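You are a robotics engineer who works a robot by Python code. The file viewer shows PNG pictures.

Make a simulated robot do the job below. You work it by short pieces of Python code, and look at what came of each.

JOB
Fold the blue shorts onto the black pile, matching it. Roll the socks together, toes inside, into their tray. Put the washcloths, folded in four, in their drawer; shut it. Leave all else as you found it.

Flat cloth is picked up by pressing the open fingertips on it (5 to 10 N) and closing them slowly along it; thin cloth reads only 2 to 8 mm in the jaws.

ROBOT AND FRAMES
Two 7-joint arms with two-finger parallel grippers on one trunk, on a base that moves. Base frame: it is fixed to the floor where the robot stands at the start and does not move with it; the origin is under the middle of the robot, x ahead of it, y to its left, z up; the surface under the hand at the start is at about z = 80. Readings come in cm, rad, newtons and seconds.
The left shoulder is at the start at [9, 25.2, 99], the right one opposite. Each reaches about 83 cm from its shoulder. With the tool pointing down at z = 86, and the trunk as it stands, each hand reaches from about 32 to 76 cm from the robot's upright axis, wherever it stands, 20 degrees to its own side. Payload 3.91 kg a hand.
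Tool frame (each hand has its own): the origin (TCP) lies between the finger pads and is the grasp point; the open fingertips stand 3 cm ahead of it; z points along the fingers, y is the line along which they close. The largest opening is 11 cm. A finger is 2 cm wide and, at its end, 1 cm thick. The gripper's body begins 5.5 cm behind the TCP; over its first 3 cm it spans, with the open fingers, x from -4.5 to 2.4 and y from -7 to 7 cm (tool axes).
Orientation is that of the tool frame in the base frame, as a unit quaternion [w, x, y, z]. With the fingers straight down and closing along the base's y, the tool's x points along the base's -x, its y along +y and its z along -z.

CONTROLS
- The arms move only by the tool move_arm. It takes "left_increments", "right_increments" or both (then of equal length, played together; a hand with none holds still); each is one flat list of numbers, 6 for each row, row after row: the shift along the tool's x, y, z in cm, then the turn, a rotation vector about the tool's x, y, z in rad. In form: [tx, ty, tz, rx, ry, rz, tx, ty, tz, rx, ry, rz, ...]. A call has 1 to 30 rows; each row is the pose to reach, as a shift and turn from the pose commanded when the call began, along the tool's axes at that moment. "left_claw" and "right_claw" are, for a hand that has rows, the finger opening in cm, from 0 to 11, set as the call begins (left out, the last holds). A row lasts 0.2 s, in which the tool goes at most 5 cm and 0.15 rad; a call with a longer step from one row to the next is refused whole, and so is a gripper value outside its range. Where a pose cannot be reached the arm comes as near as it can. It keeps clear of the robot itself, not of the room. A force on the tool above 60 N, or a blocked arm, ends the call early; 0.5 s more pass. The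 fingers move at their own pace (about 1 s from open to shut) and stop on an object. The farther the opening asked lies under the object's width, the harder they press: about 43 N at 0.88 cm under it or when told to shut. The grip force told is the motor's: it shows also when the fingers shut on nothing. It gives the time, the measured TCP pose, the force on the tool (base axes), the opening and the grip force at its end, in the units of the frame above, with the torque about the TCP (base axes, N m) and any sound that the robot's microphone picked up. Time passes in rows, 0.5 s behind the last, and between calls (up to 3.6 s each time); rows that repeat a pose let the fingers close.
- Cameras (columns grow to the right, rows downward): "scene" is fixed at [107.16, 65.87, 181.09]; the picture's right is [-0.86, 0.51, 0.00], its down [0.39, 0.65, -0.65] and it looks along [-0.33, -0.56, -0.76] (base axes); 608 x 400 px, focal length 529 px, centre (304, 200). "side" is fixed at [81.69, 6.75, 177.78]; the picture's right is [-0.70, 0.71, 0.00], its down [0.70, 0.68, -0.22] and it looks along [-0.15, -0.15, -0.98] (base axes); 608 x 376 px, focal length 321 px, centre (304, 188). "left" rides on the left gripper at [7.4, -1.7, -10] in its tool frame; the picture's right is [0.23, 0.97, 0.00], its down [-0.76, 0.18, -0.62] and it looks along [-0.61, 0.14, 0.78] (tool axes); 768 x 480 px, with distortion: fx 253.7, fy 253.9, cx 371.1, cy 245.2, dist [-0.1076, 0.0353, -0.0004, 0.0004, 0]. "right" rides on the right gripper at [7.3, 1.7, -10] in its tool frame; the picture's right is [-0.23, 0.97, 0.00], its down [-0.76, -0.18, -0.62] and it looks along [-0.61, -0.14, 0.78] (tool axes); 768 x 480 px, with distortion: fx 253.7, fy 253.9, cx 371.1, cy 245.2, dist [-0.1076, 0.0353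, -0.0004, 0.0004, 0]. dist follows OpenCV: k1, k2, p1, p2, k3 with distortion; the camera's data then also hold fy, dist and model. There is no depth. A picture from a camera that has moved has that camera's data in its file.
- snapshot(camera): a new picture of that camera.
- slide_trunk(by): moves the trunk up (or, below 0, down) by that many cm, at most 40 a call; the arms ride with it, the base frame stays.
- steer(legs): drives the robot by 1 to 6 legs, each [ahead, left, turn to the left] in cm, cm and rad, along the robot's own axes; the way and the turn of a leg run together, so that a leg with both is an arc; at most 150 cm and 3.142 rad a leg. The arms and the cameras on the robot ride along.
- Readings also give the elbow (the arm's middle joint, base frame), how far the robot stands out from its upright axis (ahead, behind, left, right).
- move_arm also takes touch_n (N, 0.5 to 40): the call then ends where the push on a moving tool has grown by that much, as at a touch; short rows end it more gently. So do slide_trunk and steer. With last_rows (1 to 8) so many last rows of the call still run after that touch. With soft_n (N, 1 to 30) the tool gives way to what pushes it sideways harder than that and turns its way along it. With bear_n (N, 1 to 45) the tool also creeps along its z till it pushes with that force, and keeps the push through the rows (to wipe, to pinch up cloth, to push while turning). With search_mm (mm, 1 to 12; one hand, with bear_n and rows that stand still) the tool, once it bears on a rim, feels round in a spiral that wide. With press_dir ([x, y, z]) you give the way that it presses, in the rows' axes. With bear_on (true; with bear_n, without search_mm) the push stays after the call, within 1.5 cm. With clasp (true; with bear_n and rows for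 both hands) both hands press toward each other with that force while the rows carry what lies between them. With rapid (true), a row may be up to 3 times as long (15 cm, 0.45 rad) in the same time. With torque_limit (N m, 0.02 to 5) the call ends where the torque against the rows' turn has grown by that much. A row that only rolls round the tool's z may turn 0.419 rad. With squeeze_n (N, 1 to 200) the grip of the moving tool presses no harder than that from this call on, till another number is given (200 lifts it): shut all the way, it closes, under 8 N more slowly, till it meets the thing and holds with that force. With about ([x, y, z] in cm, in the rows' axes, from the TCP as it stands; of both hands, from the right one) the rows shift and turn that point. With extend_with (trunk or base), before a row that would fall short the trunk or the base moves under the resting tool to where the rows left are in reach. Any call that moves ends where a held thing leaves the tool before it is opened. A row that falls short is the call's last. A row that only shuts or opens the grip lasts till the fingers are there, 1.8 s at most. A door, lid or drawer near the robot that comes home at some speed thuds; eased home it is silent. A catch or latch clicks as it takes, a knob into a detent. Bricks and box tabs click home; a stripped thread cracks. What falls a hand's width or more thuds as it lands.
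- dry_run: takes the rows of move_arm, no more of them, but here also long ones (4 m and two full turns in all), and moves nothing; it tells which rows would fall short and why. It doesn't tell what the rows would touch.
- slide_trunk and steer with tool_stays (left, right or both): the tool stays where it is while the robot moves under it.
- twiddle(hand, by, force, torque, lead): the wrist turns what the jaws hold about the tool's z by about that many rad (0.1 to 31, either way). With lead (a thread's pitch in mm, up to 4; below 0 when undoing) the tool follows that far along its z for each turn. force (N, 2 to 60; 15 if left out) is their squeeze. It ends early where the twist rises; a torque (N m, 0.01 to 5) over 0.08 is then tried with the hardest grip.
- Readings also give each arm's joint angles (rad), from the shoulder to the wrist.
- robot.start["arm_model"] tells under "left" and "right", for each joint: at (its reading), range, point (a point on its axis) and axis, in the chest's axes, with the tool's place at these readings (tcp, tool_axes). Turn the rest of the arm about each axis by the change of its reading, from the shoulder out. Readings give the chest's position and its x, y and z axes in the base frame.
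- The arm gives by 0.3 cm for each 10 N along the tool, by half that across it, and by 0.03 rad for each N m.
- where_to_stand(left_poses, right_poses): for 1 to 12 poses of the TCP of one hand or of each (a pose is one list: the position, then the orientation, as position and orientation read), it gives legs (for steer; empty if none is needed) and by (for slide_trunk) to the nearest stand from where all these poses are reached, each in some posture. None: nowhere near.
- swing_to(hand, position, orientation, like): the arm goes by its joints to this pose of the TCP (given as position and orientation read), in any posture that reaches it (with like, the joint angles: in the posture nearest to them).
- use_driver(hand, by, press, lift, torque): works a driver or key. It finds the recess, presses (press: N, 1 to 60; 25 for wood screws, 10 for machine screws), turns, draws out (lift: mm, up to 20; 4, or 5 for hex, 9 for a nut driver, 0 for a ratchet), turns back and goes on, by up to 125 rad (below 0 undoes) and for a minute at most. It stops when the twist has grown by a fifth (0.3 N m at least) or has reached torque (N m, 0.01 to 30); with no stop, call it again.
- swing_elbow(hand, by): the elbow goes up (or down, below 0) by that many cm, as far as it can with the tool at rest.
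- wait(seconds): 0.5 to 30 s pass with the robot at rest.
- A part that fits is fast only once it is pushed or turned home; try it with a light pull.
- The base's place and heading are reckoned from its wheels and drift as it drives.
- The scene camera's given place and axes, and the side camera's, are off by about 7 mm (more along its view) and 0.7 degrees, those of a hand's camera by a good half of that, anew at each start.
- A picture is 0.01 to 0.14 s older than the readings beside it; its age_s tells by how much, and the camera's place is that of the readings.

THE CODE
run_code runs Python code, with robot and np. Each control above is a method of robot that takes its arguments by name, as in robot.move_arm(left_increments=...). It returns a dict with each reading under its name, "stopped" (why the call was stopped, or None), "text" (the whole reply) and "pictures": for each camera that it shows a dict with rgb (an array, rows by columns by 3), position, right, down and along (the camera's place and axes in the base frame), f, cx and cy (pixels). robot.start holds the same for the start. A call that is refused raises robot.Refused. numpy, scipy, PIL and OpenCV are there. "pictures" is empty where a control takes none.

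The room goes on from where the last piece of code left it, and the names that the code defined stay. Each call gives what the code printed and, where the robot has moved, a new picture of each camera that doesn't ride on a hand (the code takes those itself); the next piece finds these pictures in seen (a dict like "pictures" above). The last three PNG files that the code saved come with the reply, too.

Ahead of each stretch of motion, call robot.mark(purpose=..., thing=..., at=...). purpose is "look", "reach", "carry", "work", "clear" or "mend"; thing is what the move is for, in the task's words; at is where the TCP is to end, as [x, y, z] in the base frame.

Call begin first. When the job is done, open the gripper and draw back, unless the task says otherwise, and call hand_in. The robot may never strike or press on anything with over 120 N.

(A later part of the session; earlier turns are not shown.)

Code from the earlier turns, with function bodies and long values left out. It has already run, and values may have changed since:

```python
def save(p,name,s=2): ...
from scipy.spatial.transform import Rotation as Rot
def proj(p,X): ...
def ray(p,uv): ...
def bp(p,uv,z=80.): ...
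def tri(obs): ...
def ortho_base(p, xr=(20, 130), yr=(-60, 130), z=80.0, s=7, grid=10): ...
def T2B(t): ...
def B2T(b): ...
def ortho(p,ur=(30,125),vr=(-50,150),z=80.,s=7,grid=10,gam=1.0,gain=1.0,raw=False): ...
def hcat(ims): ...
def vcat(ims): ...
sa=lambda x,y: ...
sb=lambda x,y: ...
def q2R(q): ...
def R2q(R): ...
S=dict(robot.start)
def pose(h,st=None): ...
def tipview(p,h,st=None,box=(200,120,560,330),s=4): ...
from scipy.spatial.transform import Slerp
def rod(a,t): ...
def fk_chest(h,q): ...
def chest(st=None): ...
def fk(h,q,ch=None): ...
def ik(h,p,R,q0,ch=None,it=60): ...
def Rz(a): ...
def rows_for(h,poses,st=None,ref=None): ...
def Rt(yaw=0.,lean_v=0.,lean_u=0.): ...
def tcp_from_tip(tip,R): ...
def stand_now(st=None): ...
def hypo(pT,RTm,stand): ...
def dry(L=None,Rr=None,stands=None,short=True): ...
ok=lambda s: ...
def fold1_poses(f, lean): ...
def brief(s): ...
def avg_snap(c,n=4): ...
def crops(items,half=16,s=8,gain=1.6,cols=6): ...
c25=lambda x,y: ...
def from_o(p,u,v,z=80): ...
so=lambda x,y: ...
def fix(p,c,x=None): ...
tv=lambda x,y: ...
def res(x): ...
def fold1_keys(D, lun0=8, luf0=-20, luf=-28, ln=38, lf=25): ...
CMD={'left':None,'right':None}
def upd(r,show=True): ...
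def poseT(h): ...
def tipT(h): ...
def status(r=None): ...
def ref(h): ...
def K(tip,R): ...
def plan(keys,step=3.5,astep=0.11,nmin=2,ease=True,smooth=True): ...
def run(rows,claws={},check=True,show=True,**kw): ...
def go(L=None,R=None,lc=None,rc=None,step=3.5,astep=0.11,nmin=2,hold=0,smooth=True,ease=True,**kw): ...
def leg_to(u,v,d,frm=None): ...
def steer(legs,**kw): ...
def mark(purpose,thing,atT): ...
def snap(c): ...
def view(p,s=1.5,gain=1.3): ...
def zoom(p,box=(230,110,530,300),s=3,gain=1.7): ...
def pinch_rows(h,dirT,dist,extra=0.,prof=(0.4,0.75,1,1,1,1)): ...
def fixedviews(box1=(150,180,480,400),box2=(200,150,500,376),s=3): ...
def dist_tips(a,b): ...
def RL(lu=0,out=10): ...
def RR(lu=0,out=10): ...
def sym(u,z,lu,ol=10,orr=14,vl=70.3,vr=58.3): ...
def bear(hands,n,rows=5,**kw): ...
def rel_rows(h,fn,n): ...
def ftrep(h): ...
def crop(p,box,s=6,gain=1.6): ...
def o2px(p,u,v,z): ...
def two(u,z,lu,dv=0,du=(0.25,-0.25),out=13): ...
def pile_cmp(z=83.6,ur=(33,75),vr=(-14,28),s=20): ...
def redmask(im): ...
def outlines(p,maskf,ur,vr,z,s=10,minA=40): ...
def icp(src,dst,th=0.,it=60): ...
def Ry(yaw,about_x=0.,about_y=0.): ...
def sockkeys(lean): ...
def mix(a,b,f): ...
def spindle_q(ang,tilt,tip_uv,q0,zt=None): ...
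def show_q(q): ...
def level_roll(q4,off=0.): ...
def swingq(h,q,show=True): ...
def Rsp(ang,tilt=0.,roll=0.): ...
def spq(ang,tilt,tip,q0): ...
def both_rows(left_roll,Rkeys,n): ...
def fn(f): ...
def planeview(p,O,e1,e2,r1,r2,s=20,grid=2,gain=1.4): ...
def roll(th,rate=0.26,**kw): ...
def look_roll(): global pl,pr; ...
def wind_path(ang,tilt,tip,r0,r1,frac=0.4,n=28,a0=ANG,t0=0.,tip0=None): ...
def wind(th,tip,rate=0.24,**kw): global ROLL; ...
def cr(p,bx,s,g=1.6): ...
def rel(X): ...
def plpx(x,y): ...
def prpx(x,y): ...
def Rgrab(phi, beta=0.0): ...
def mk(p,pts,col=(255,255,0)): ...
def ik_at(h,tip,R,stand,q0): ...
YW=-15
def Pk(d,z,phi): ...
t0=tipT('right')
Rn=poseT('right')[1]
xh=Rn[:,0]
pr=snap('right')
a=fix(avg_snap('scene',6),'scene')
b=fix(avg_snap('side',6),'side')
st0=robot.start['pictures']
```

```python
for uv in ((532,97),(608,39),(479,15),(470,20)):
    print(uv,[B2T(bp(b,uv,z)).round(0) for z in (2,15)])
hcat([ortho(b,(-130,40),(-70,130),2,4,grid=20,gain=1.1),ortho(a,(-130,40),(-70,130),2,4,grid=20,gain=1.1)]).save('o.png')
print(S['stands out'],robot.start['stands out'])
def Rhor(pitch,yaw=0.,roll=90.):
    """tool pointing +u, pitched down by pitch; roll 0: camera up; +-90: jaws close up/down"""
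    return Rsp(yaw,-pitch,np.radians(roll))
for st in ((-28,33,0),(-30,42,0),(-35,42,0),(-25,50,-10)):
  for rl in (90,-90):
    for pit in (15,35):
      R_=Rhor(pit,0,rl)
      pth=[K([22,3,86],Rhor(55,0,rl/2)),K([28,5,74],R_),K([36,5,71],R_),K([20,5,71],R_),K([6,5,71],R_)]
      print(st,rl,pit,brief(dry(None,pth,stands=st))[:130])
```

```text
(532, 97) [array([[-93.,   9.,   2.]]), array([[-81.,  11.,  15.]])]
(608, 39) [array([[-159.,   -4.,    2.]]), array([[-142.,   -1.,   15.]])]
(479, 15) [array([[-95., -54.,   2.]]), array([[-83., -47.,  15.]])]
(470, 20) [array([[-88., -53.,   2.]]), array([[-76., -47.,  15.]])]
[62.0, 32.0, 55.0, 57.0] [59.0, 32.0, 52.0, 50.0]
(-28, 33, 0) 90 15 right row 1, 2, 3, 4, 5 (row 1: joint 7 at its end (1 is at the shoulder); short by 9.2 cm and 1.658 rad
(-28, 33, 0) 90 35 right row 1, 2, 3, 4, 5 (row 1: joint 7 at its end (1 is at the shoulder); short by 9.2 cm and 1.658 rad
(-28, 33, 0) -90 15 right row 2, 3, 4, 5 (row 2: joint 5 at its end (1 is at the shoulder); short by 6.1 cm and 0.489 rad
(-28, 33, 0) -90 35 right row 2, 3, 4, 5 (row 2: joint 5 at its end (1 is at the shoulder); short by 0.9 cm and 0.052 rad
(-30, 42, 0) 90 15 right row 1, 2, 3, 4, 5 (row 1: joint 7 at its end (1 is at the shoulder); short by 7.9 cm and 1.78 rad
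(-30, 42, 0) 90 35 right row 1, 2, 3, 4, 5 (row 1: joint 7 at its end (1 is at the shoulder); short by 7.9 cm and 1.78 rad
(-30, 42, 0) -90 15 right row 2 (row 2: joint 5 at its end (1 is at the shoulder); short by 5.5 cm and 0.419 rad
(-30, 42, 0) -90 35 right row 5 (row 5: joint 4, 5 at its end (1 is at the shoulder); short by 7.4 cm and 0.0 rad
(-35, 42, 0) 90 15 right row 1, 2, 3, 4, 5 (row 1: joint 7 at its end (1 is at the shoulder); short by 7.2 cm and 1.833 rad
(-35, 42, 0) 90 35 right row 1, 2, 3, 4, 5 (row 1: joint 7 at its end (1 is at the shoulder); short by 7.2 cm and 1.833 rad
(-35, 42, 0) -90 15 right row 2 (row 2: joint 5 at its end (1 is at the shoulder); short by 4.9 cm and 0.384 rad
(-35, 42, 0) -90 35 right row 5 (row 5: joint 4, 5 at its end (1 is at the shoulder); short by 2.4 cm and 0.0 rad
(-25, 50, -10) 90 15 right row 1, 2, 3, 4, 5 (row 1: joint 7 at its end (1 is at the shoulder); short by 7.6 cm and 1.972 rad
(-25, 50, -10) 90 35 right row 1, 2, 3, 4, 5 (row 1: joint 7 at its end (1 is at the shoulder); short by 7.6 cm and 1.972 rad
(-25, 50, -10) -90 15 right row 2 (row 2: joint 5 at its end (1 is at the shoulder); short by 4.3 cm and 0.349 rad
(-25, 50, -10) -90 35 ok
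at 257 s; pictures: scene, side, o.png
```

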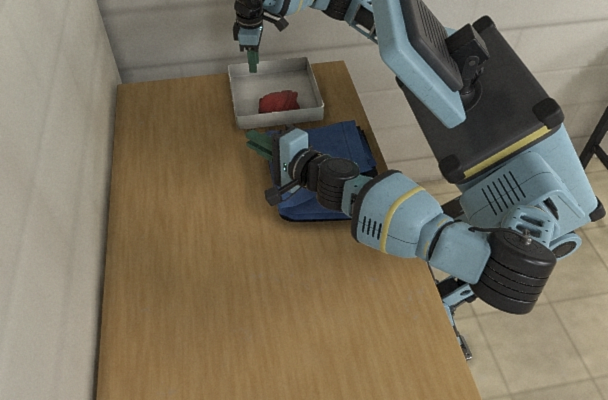

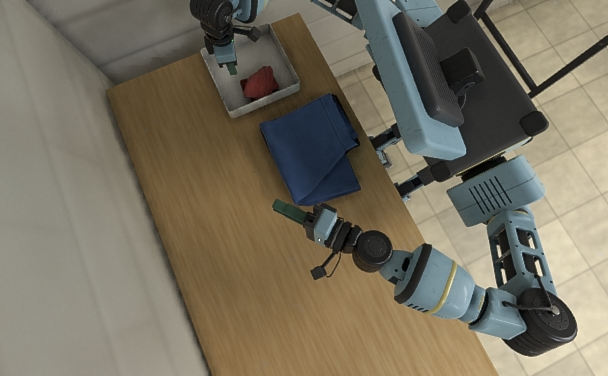

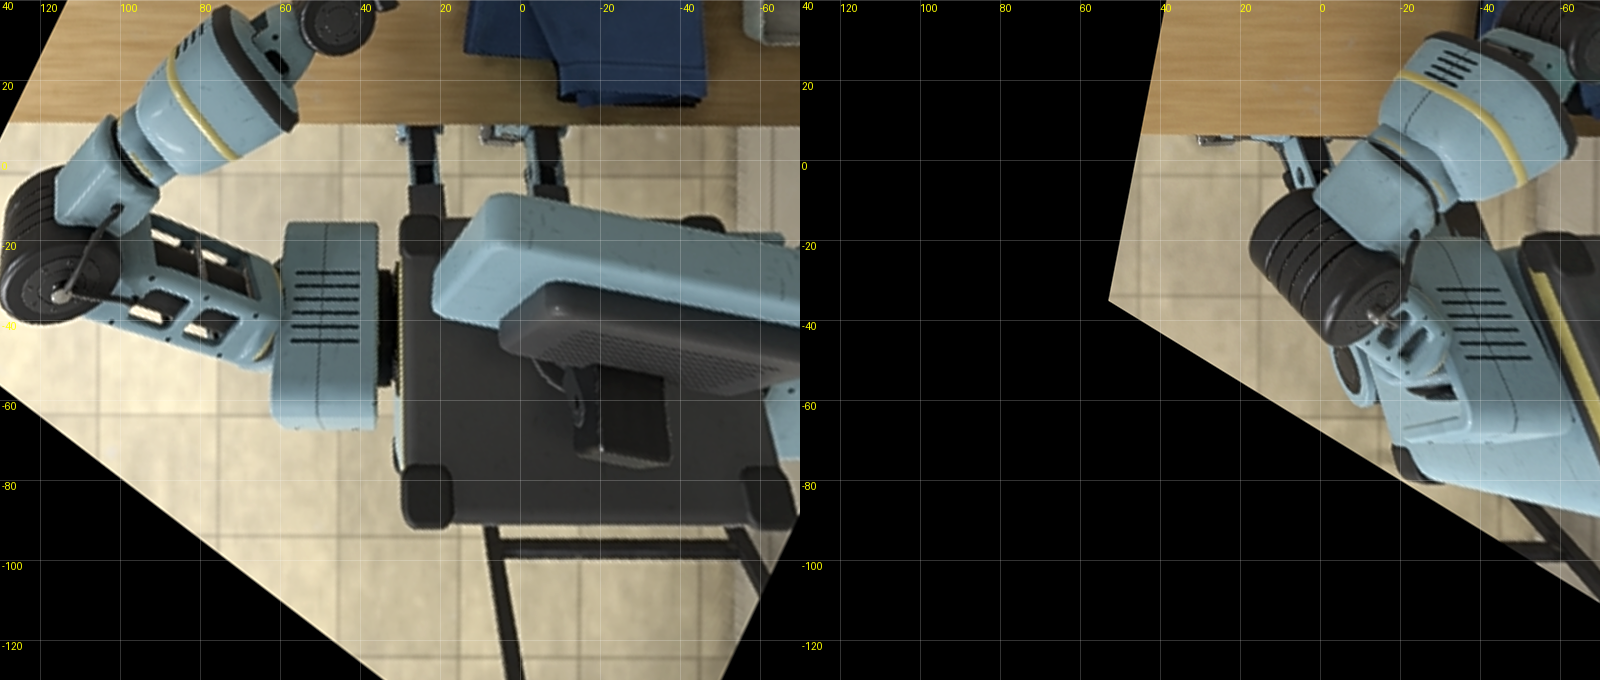

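```python
mark('reach',"handle of the washcloths' drawer",[33,5,72])
steer([leg_to(-24,48,-10)])
pr=snap('right'); pl=snap('left')
view(avg_snap('right',3),2,1.3).save('h.png'); view(pl,1.5,1.3).save('l.png')
```

```text
t 260.6 stopped: None stand [-23.8  47.6  -9.8] chest z 100.33
  left tip [ 37.45  43.68 110.97] zdir [ 0.47 -0.88 -0.12] open 0.92 grip 0.0 F [-0.2  0.  -0.2] q [-0.13  2.35  0.99  1.93 -2.84  0.03 -3.02]
  right tip [24.51  0.69 95.81] zdir [-0. -0. -1.] open 2.99 grip 0.0 F [ 0.3 -0.1  0.1] q [ 2.54  0.94 -1.51  1.46 -1.4   1.92 -2.33]
at 261 s; pictures: scene, side, h.png, l.png
```

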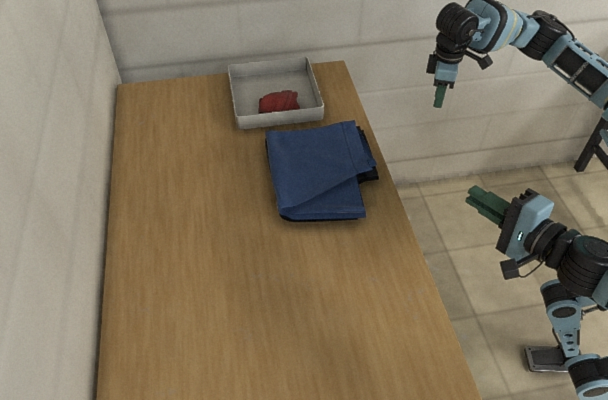

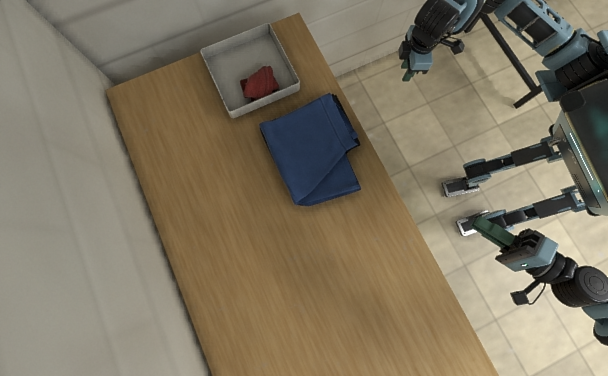

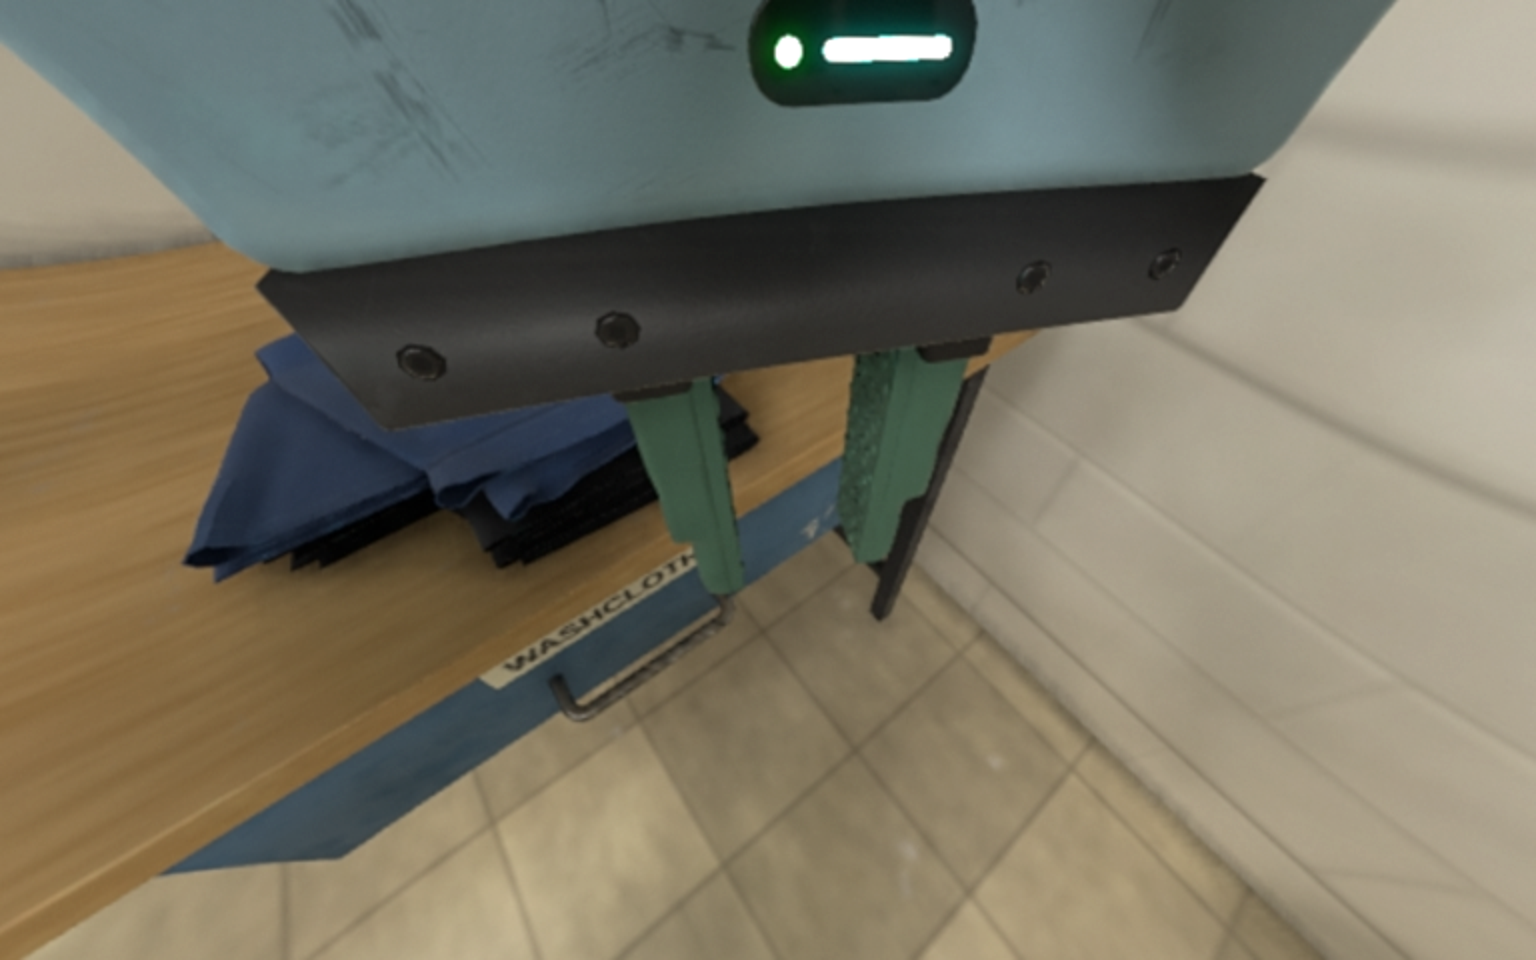

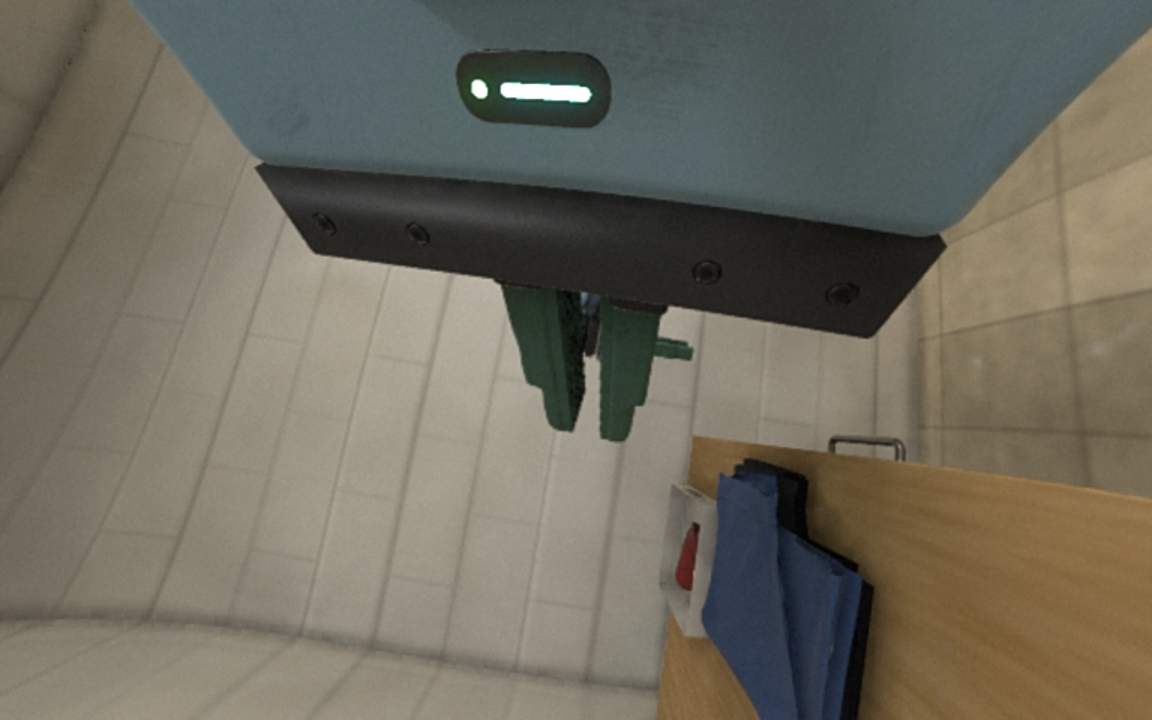

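```python
pr0=fix(st0['right'],'right')
for nm,obs in (('left corner',[(pr,(478,122)),(pl,(166.3,184.3))]),('right corner',[(pr,(403,171.5)),(pl,(212.3,186.3))]),
   ('left corner3',[(pr,(478,122)),(pl,(166.3,184.3)),(pr0,prpx(1291,514))]),('right corner3',[(pr,(403,171.5)),(pl,(212.3,186.3)),(pr0,prpx(1405,528))])):
    X,e=tri(obs); print(nm,B2T(X).round(1),e)
hcat([planeview(pr,[38.6,0,0],[0,-1,0],[0,0,1],(-35,25),(58,84),14),planeview(pr,[34.3,0,0],[0,-1,0],[0,0,1],(-35,25),(58,84),14)]).save('o.png')
hcat([ortho(pr,(28,48),(-30,40),80.15,12,grid=2),ortho(pl,(28,48),(-30,40),80.15,12,grid=2)]).save('o2.png')
```

```text
left corner [34.5 12.1 69.4] [array([-0.5, -3.4]), array([ 1.4, -2. ])]
right corner [34.4 -1.  69.9] [array([-0.2, -0.7]), array([ 0.3, -0.4])]
left corner3 [34.5 11.9 69.2] [array([-1.9, -2.9]), array([ 1.4, -2.2]), array([1.4, 0.3])]
right corner3 [34.6 -1.3 69.5] [array([-1.6,  0.6]), array([ 0.1, -1.2]), array([ 2.2, -1.8])]
at 261 s; pictures: o.png, o2.png
```

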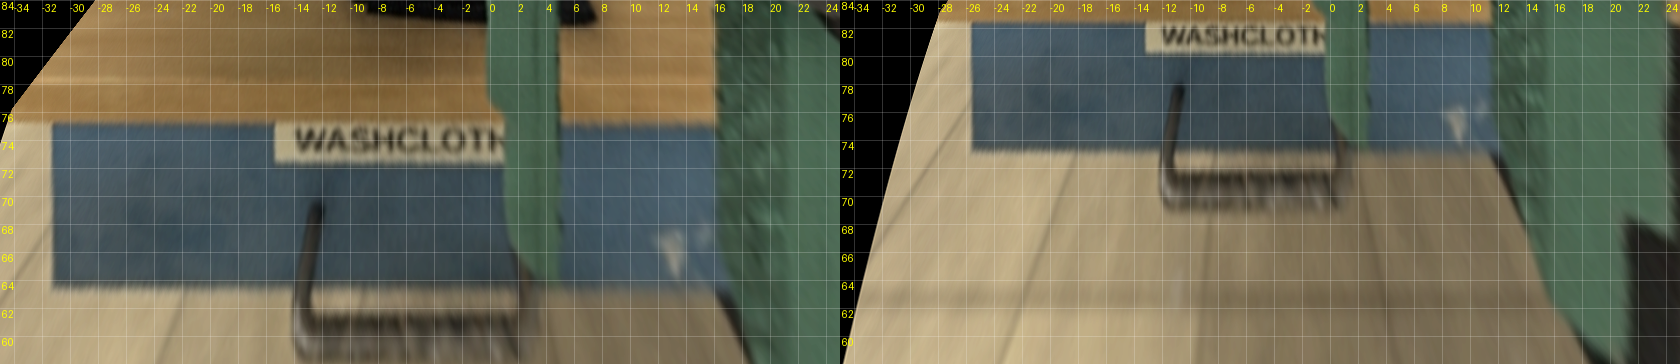

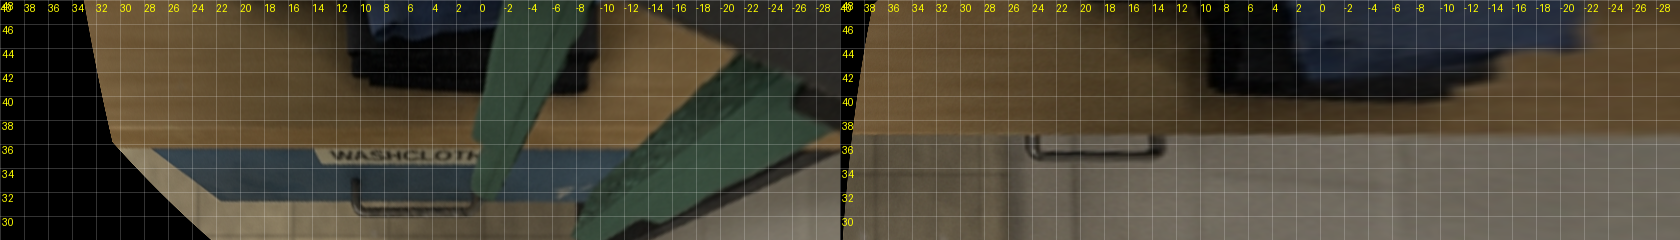

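```python
BAR=np.array([34.5,5.4,69.5]); Rd=Rhor(33,0,-90); zd=Rd[:,2]
pth=[K([23,3,86],Rhor(62,-10,-35)),K(BAR-6*zd,Rd)]
print(brief(dry(None,pth+[K(BAR+1.9*zd,Rd),K(BAR+1.9*zd-[14,0,0],Rd),K(BAR+1.9*zd-[29,0,0],Rd)])))
print(Rhor(62,-10,-35).round(2),poseT('right')[1].round(2))
rows=plan({'right':pth},3.5,0.12)['right']; print(len(rows))
print(brief(dry(None,rows[::2]+[rows[-1],K(BAR+1.9*zd,Rd),K(BAR+1.9*zd-[14,0,0],Rd),K(BAR+1.9*zd-[29,0,0],Rd)])))
```

```text
ok
[[ 0.81  0.36  0.46]
 [ 0.44 -0.89 -0.08]
 [ 0.38  0.27 -0.88]] [[-0.91  0.42 -0.  ]
 [ 0.42  0.91 -0.  ]
 [-0.   -0.   -1.  ]]
32
ok
at 261 s; pictures: scene, side
```

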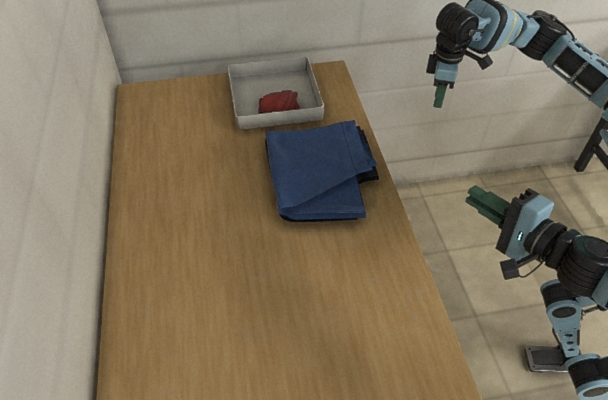

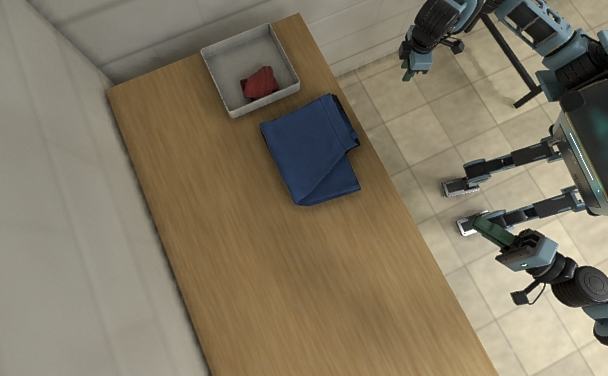

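```python
Rc=poseT('right')[1]; sl=Slerp([0,1],Rot.from_matrix([Rc,Rd]))
pth=[K([25,3,82],sl(0.6).as_matrix()),K(BAR-6*zd,Rd)]
rows=plan({'right':pth},3.5,0.12)['right']; print(len(rows))
t=dry(None,rows+[K(BAR+1.9*zd,Rd),K(BAR+1.9*zd-[14,0,0],Rd),K(BAR+1.9*zd-[29,0,0],Rd)]); print(t)
if ok(t):
    mark('reach',"handle of the washcloths' drawer",BAR-1.1*zd)
    go(R=pth,rc=3.8,astep=0.12)
    pr=snap('right'); view(mk(pr,[BAR,BAR+[0,6.5,0],BAR-[0,6.5,0]]),2,1.3).save('h.png')
```

```text
15
every row is in reach
t 263.9 stopped: None stand [-23.9  47.6  -9.8] chest z 100.41
  left tip [ 37.33  43.71 111.04] zdir [ 0.47 -0.88 -0.12] open 0.92 grip 0.1 F [-0.4  0.2 -0.4] q [-0.13  2.35  0.99  1.93 -2.84  0.03 -3.02]
  right tip [29.34  5.47 72.74] zdir [ 0.84  0.01 -0.54] open 3.81 grip 0.1 F [ 1.3  1.  -0.2] q [ 1.67  1.27 -1.44  2.1  -2.86  0.7  -0.32]
  * right joints allow a turn about the tool's z of [5.236, -2.618]
at 264 s; pictures: scene, side, h.png
```

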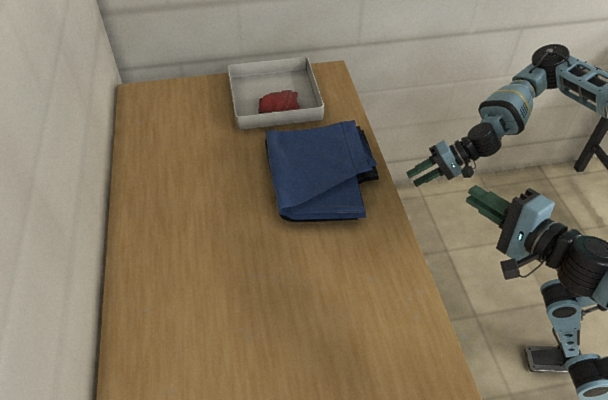

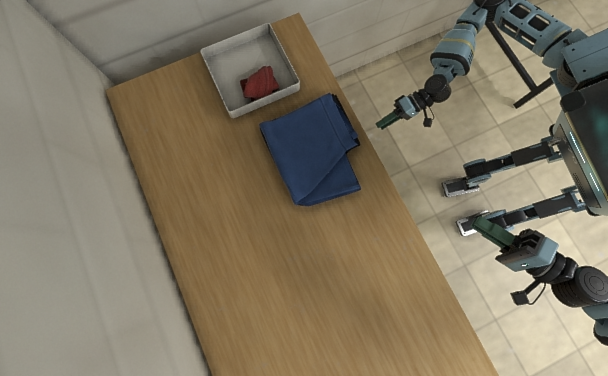

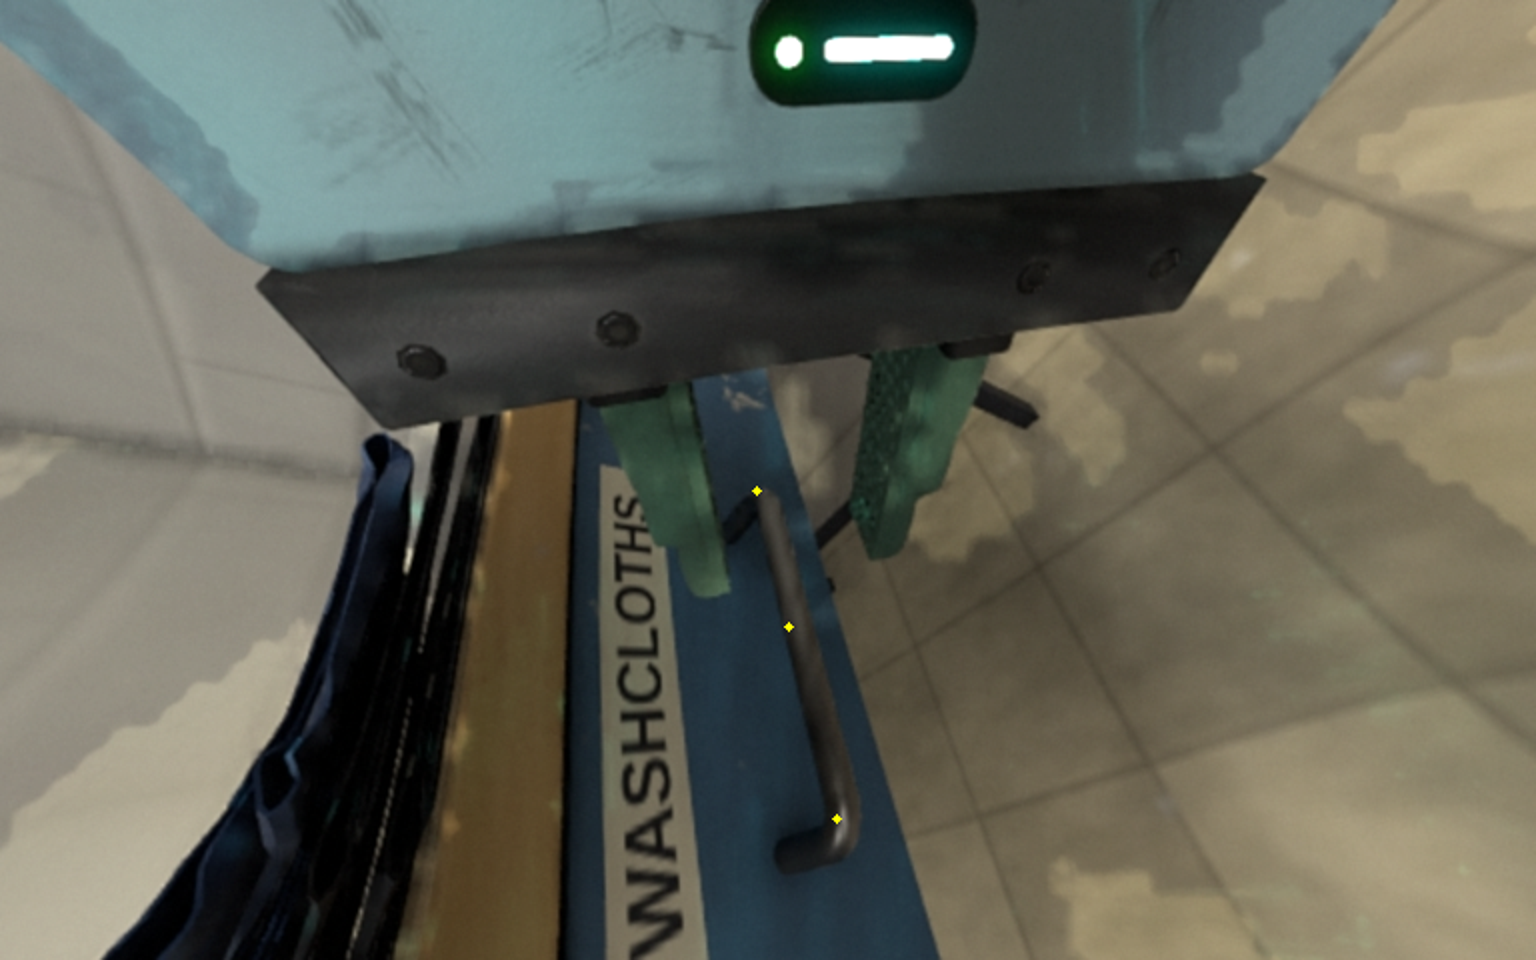

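```python
ytool=Rd[:,1]
BAR2=BAR-0.3*ytool
go(R=[K(BAR2+2.0*zd,Rd)],step=1.8,touch_n=6)
r=robot.move_arm(right_increments=[0.]*12,right_claw=0.,squeeze_n=200,soft_n=3); CMD['right']=None; upd(r)
pr=snap('right'); view(pr,1.5,1.3).save('h.png')
```

```text
t 267.6 stopped: None stand [-23.9  47.6  -9.8] chest z 100.37
  left tip [ 37.34  43.74 111.04] zdir [ 0.47 -0.88 -0.12] open 0.92 grip 0.1 F [-0.3  0.2 -0.4] q [-0.13  2.35  0.99  1.93 -2.84  0.03 -3.02]
  right tip [35.91  5.45 68.19] zdir [ 0.84  0.01 -0.54] open 3.81 grip 0.1 F [ 0.9  0.8 -0.2] q [ 1.61  1.06 -1.39  1.8  -2.86  0.62 -0.39]
  * right joints allow a turn about the tool's z of [5.236, -2.618]
t 268.5 stopped: None stand [-23.9  47.6  -9.8] chest z 100.38
  left tip [ 37.33  43.75 111.03] zdir [ 0.47 -0.88 -0.12] open 0.92 grip 0.1 F [-0.3  0.1 -0.5] q [-0.13  2.35  0.99  1.93 -2.84  0.03 -3.02]
  right tip [35.95  5.45 68.24] zdir [ 0.84  0.01 -0.54] open 1.17 grip 42.7 F [2.3 0.7 1.5] q [ 1.61  1.06 -1.39  1.8  -2.86  0.62 -0.39]
  * left_mean force [-0.18, 0.26, -0.44]
  * right_mean force [2.37, -0.16, 1.39]
  * right joints allow a turn about the tool's z of [5.236, -2.618]
at 269 s; pictures: scene, side, h.png
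```

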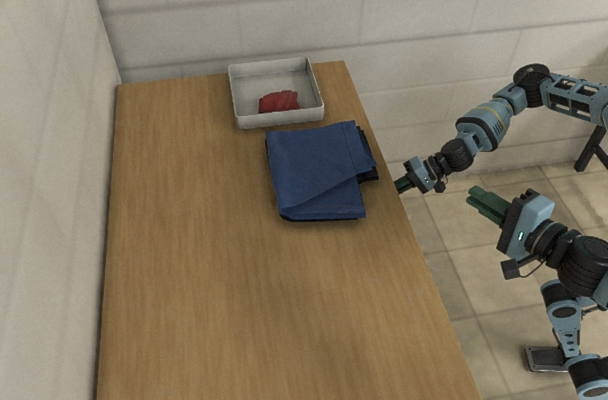

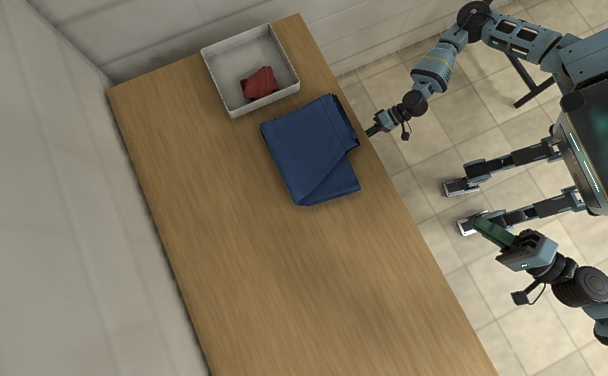

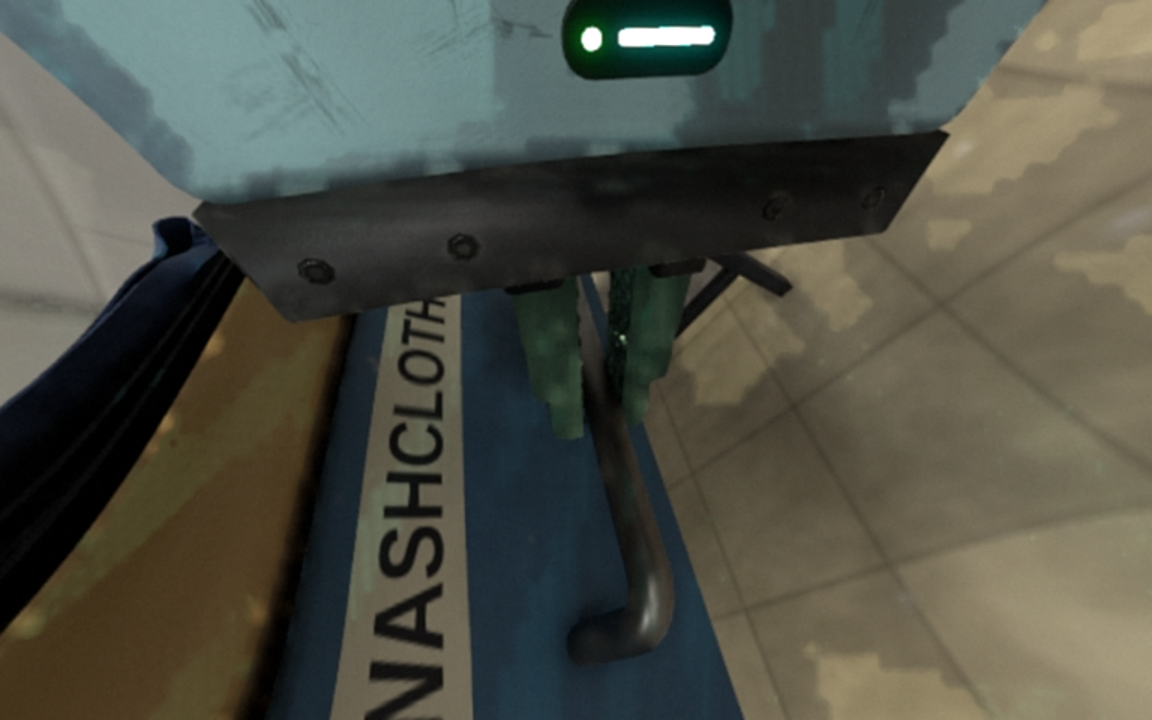

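```python
t0=tipT('right'); Rn=poseT('right')[1]; DR0=t0.copy()
mark('work',"pull the washcloths' drawer open",t0-3*zd-[27,0,0])
go(R=[K(t0-[18,0,0],Rn)],step=1.8,soft_n=8); CMD['right']=None
pr=snap('right'); view(pr,1.5,1.3).save('h.png')
a=snap('scene'); b=snap('side'); hcat([cr(a,(330,60,608,330),3,1.3),cr(b,(300,0,570,270),3,1.3)]).save('f.png')
```

```text
t 271.5 stopped: None stand [-23.9  47.6  -9.8] chest z 100.36
  left tip [ 37.46  43.72 110.96] zdir [ 0.47 -0.88 -0.12] open 0.92 grip 0.1 F [-0.4  0.1 -0.3] q [-0.13  2.34  0.99  1.93 -2.84  0.03 -3.02]
  right tip [18.45  5.3  68.2 ] zdir [ 0.84  0.   -0.54] open 1.17 grip 42.4 F [16.8 -3.7  0.1] q [ 0.2   1.02 -0.02  2.31 -2.88  0.7  -0.83]
  * right joints allow a turn about the tool's z of [3.316, -2.094]
at 272 s; pictures: scene, side, h.png, f.png
```

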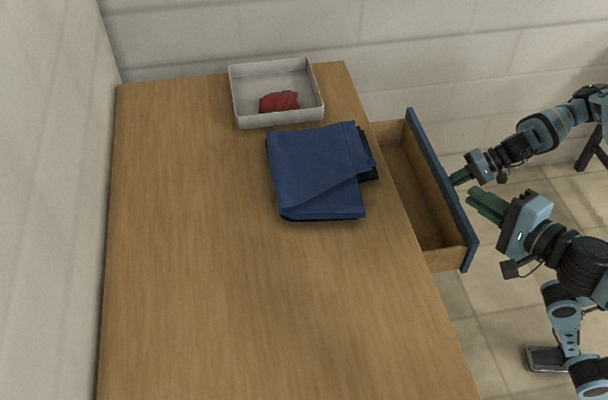

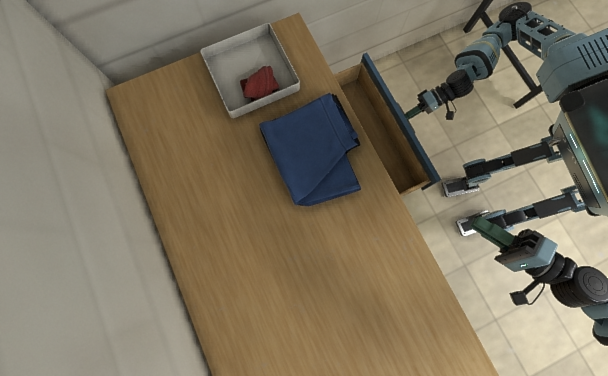

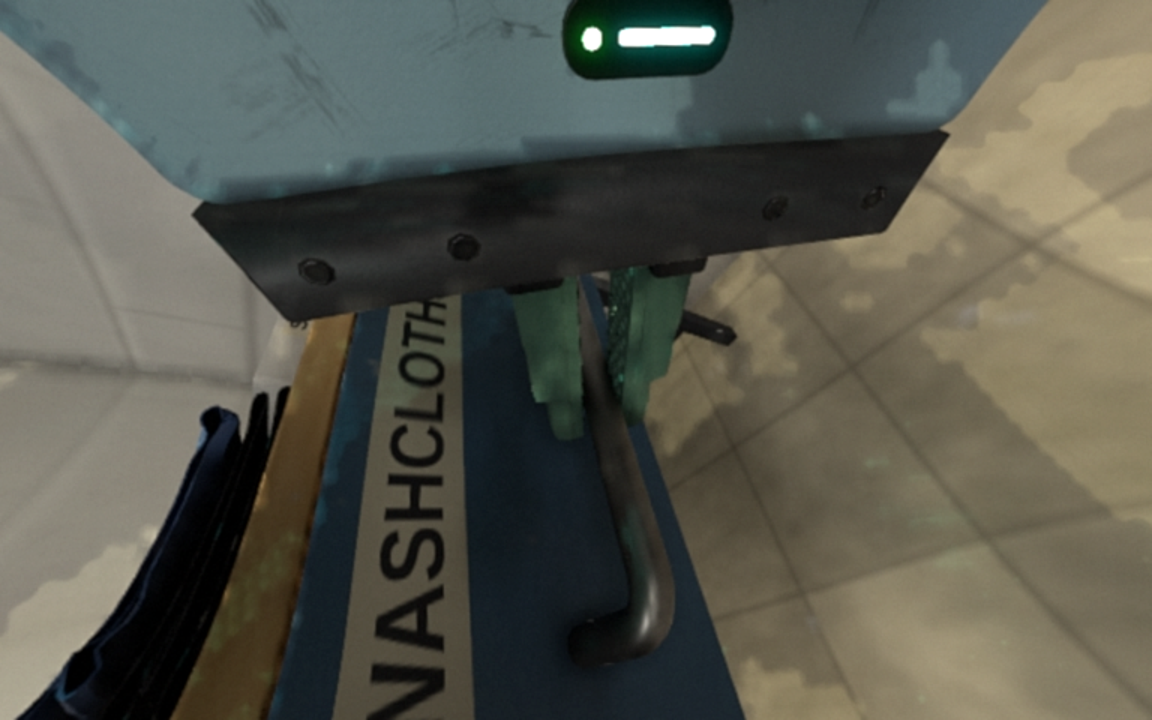

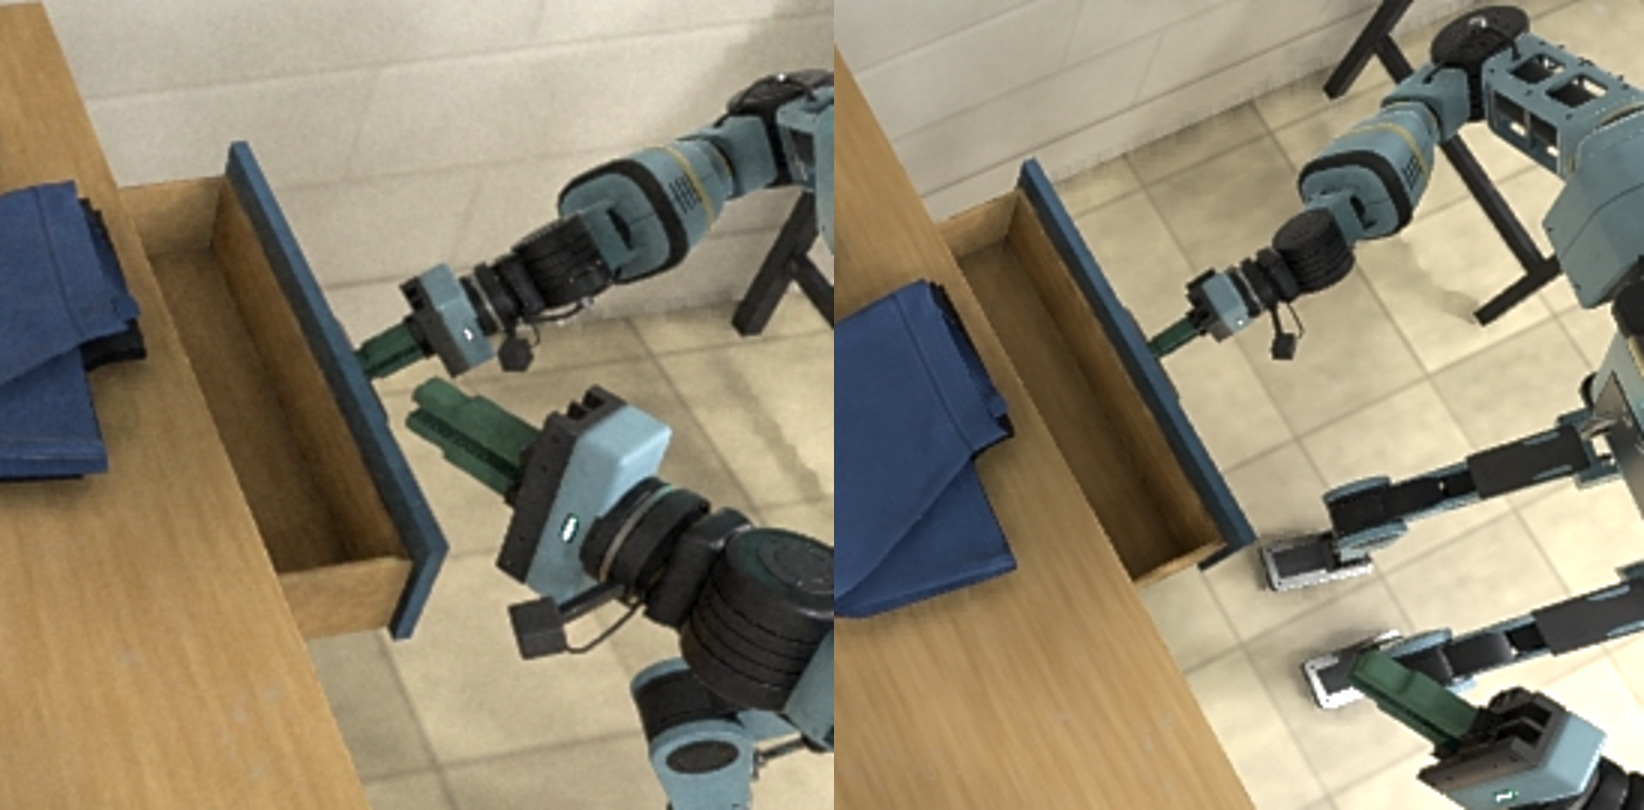

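```python
t1=tipT('right'); Rn=poseT('right')[1]
print(brief(dry(None,[K(t1-[10.5,0,0],Rn),K(t1-[10.5,0,0]-3.5*zd,Rn),K(t1-[13,0,0]+[0,0,16],Rhor(55,0,-90))])))
go(R=[K(t1-[10.5,0,0],Rn)],step=1.2,soft_n=8,touch_n=14,ease=False); CMD['right']=None
a=fix(avg_snap('scene'),'scene'); b=fix(avg_snap('side'),'side'); hcat([cr(a,(330,60,608,330),3,1.3),cr(b,(300,0,570,270),3,1.3)]).save('f.png')
print(B2T(S['right_elbow']))
```

```text
right row 2, 3 (row 2: joint 4 at its end (1 is at the shoulder); short by 3.0 cm and 0.0 rad
t 276.1 stopped: None stand [-23.9  47.6  -9.8] chest z 100.36
  left tip [ 37.47  43.69 110.95] zdir [ 0.47 -0.88 -0.12] open 0.92 grip 0.1 F [-0.2  0.2 -0.3] q [-0.13  2.35  0.99  1.93 -2.84  0.03 -3.02]
  right tip [ 7.96  5.22 68.21] zdir [ 0.84 -0.   -0.54] open 1.17 grip 43.3 F [18.2 -5.4 -1.7] q [-0.39  0.84  0.39  2.49 -2.88  0.53 -0.97]
  * right joints allow a turn about the tool's z of [3.142, -1.92]
[-40.33774232  -1.24849684  85.68      ]
at 276 s; pictures: scene, side, f.png
```

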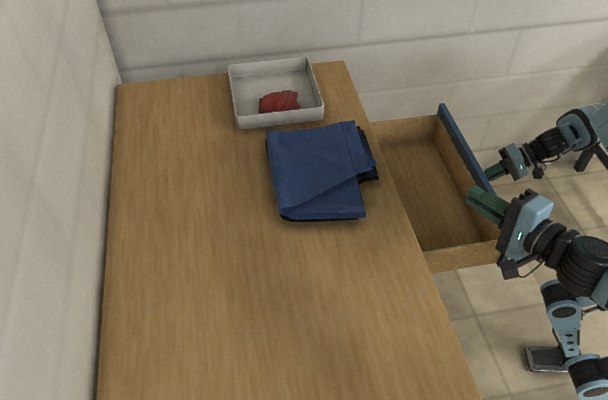

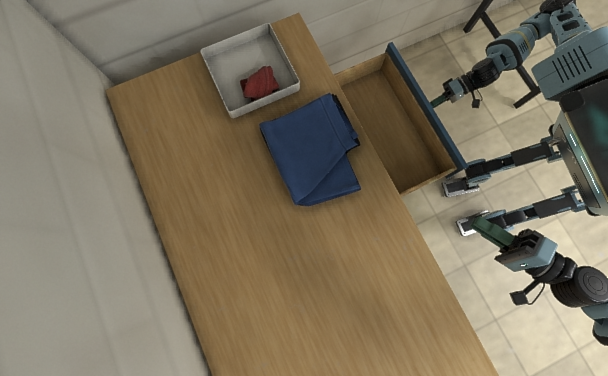

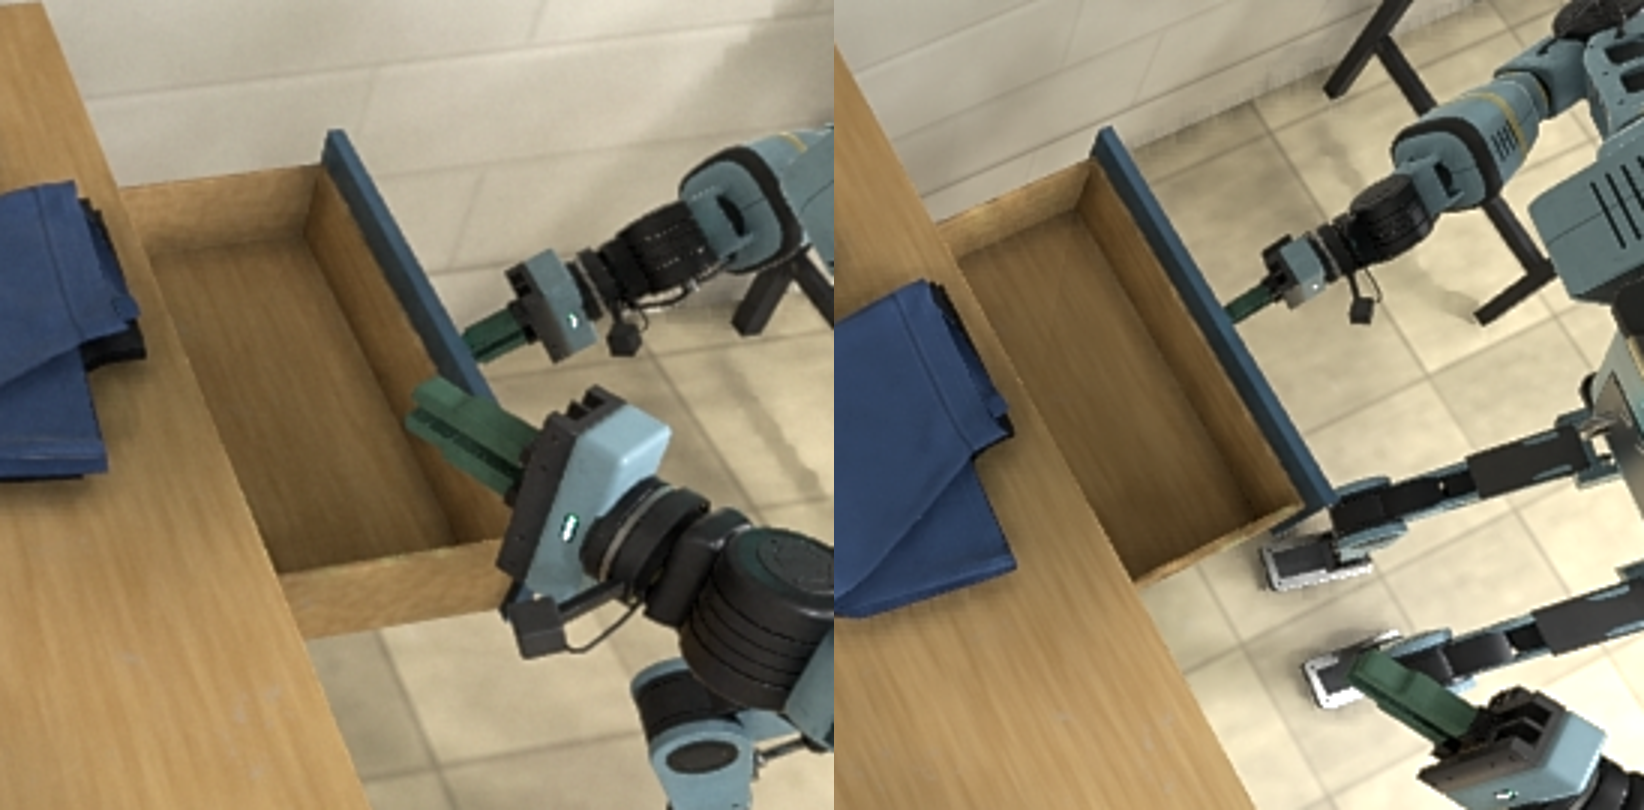

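```python
def r2T(x,y,z,st=None):
    u0,v0,d=st or stand_now(); w=Rz(np.radians(d))@np.array([x,y,0.]); return np.array([u0+w[0],v0+w[1],z])
t1=tipT('right'); Rn=poseT('right')[1]; DRT=DR0[0]-t1[0]; print('travel',DRT)
Rfin=Ry(-90-10,0,0); sl=Slerp([0,1],Rot.from_matrix([Rz(np.radians(14))@Rn,Rfin]))
tf=r2T(48,-22,100)
keys=[K(t1-3.8*zd+[0,-2.5,0],Rz(np.radians(12))@Rn),K([3,-3,80],sl(0.1).as_matrix()),K([10,2,92],sl(0.45).as_matrix()),K(tf,Rfin)]
rows=plan({'right':keys},3.5,0.12)['right']; print(len(rows),dry(None,rows))
for p,R in rows: print((p+3*R[:,2]).round(1),end=' ')
```

```text
travel 27.982684725844038
18 every row is in reach
[ 7.1  4.7 68.5] [ 5.7  3.6 69.3] [ 4.4  1.9 71.1] [ 3.7 -0.2 73.7] [ 3.3 -2.  76.5] [ 3.  -3.  79.6] [ 3.5 -2.7 82.8] [ 4.9 -1.8 85.6] [ 6.7 -0.6 88.1] [ 8.5  0.7 90.3] [10.3  2.3 92.4] [12.   4.3 94.2] [13.6  6.6 95.8] [15.2  9.1 97.2] [16.7 11.8 98.4] [18.1 14.6 99.3] [19.2 16.8 99.8] [ 19.7  17.8 100. ]
at 276 s; pictures: scene, side
```

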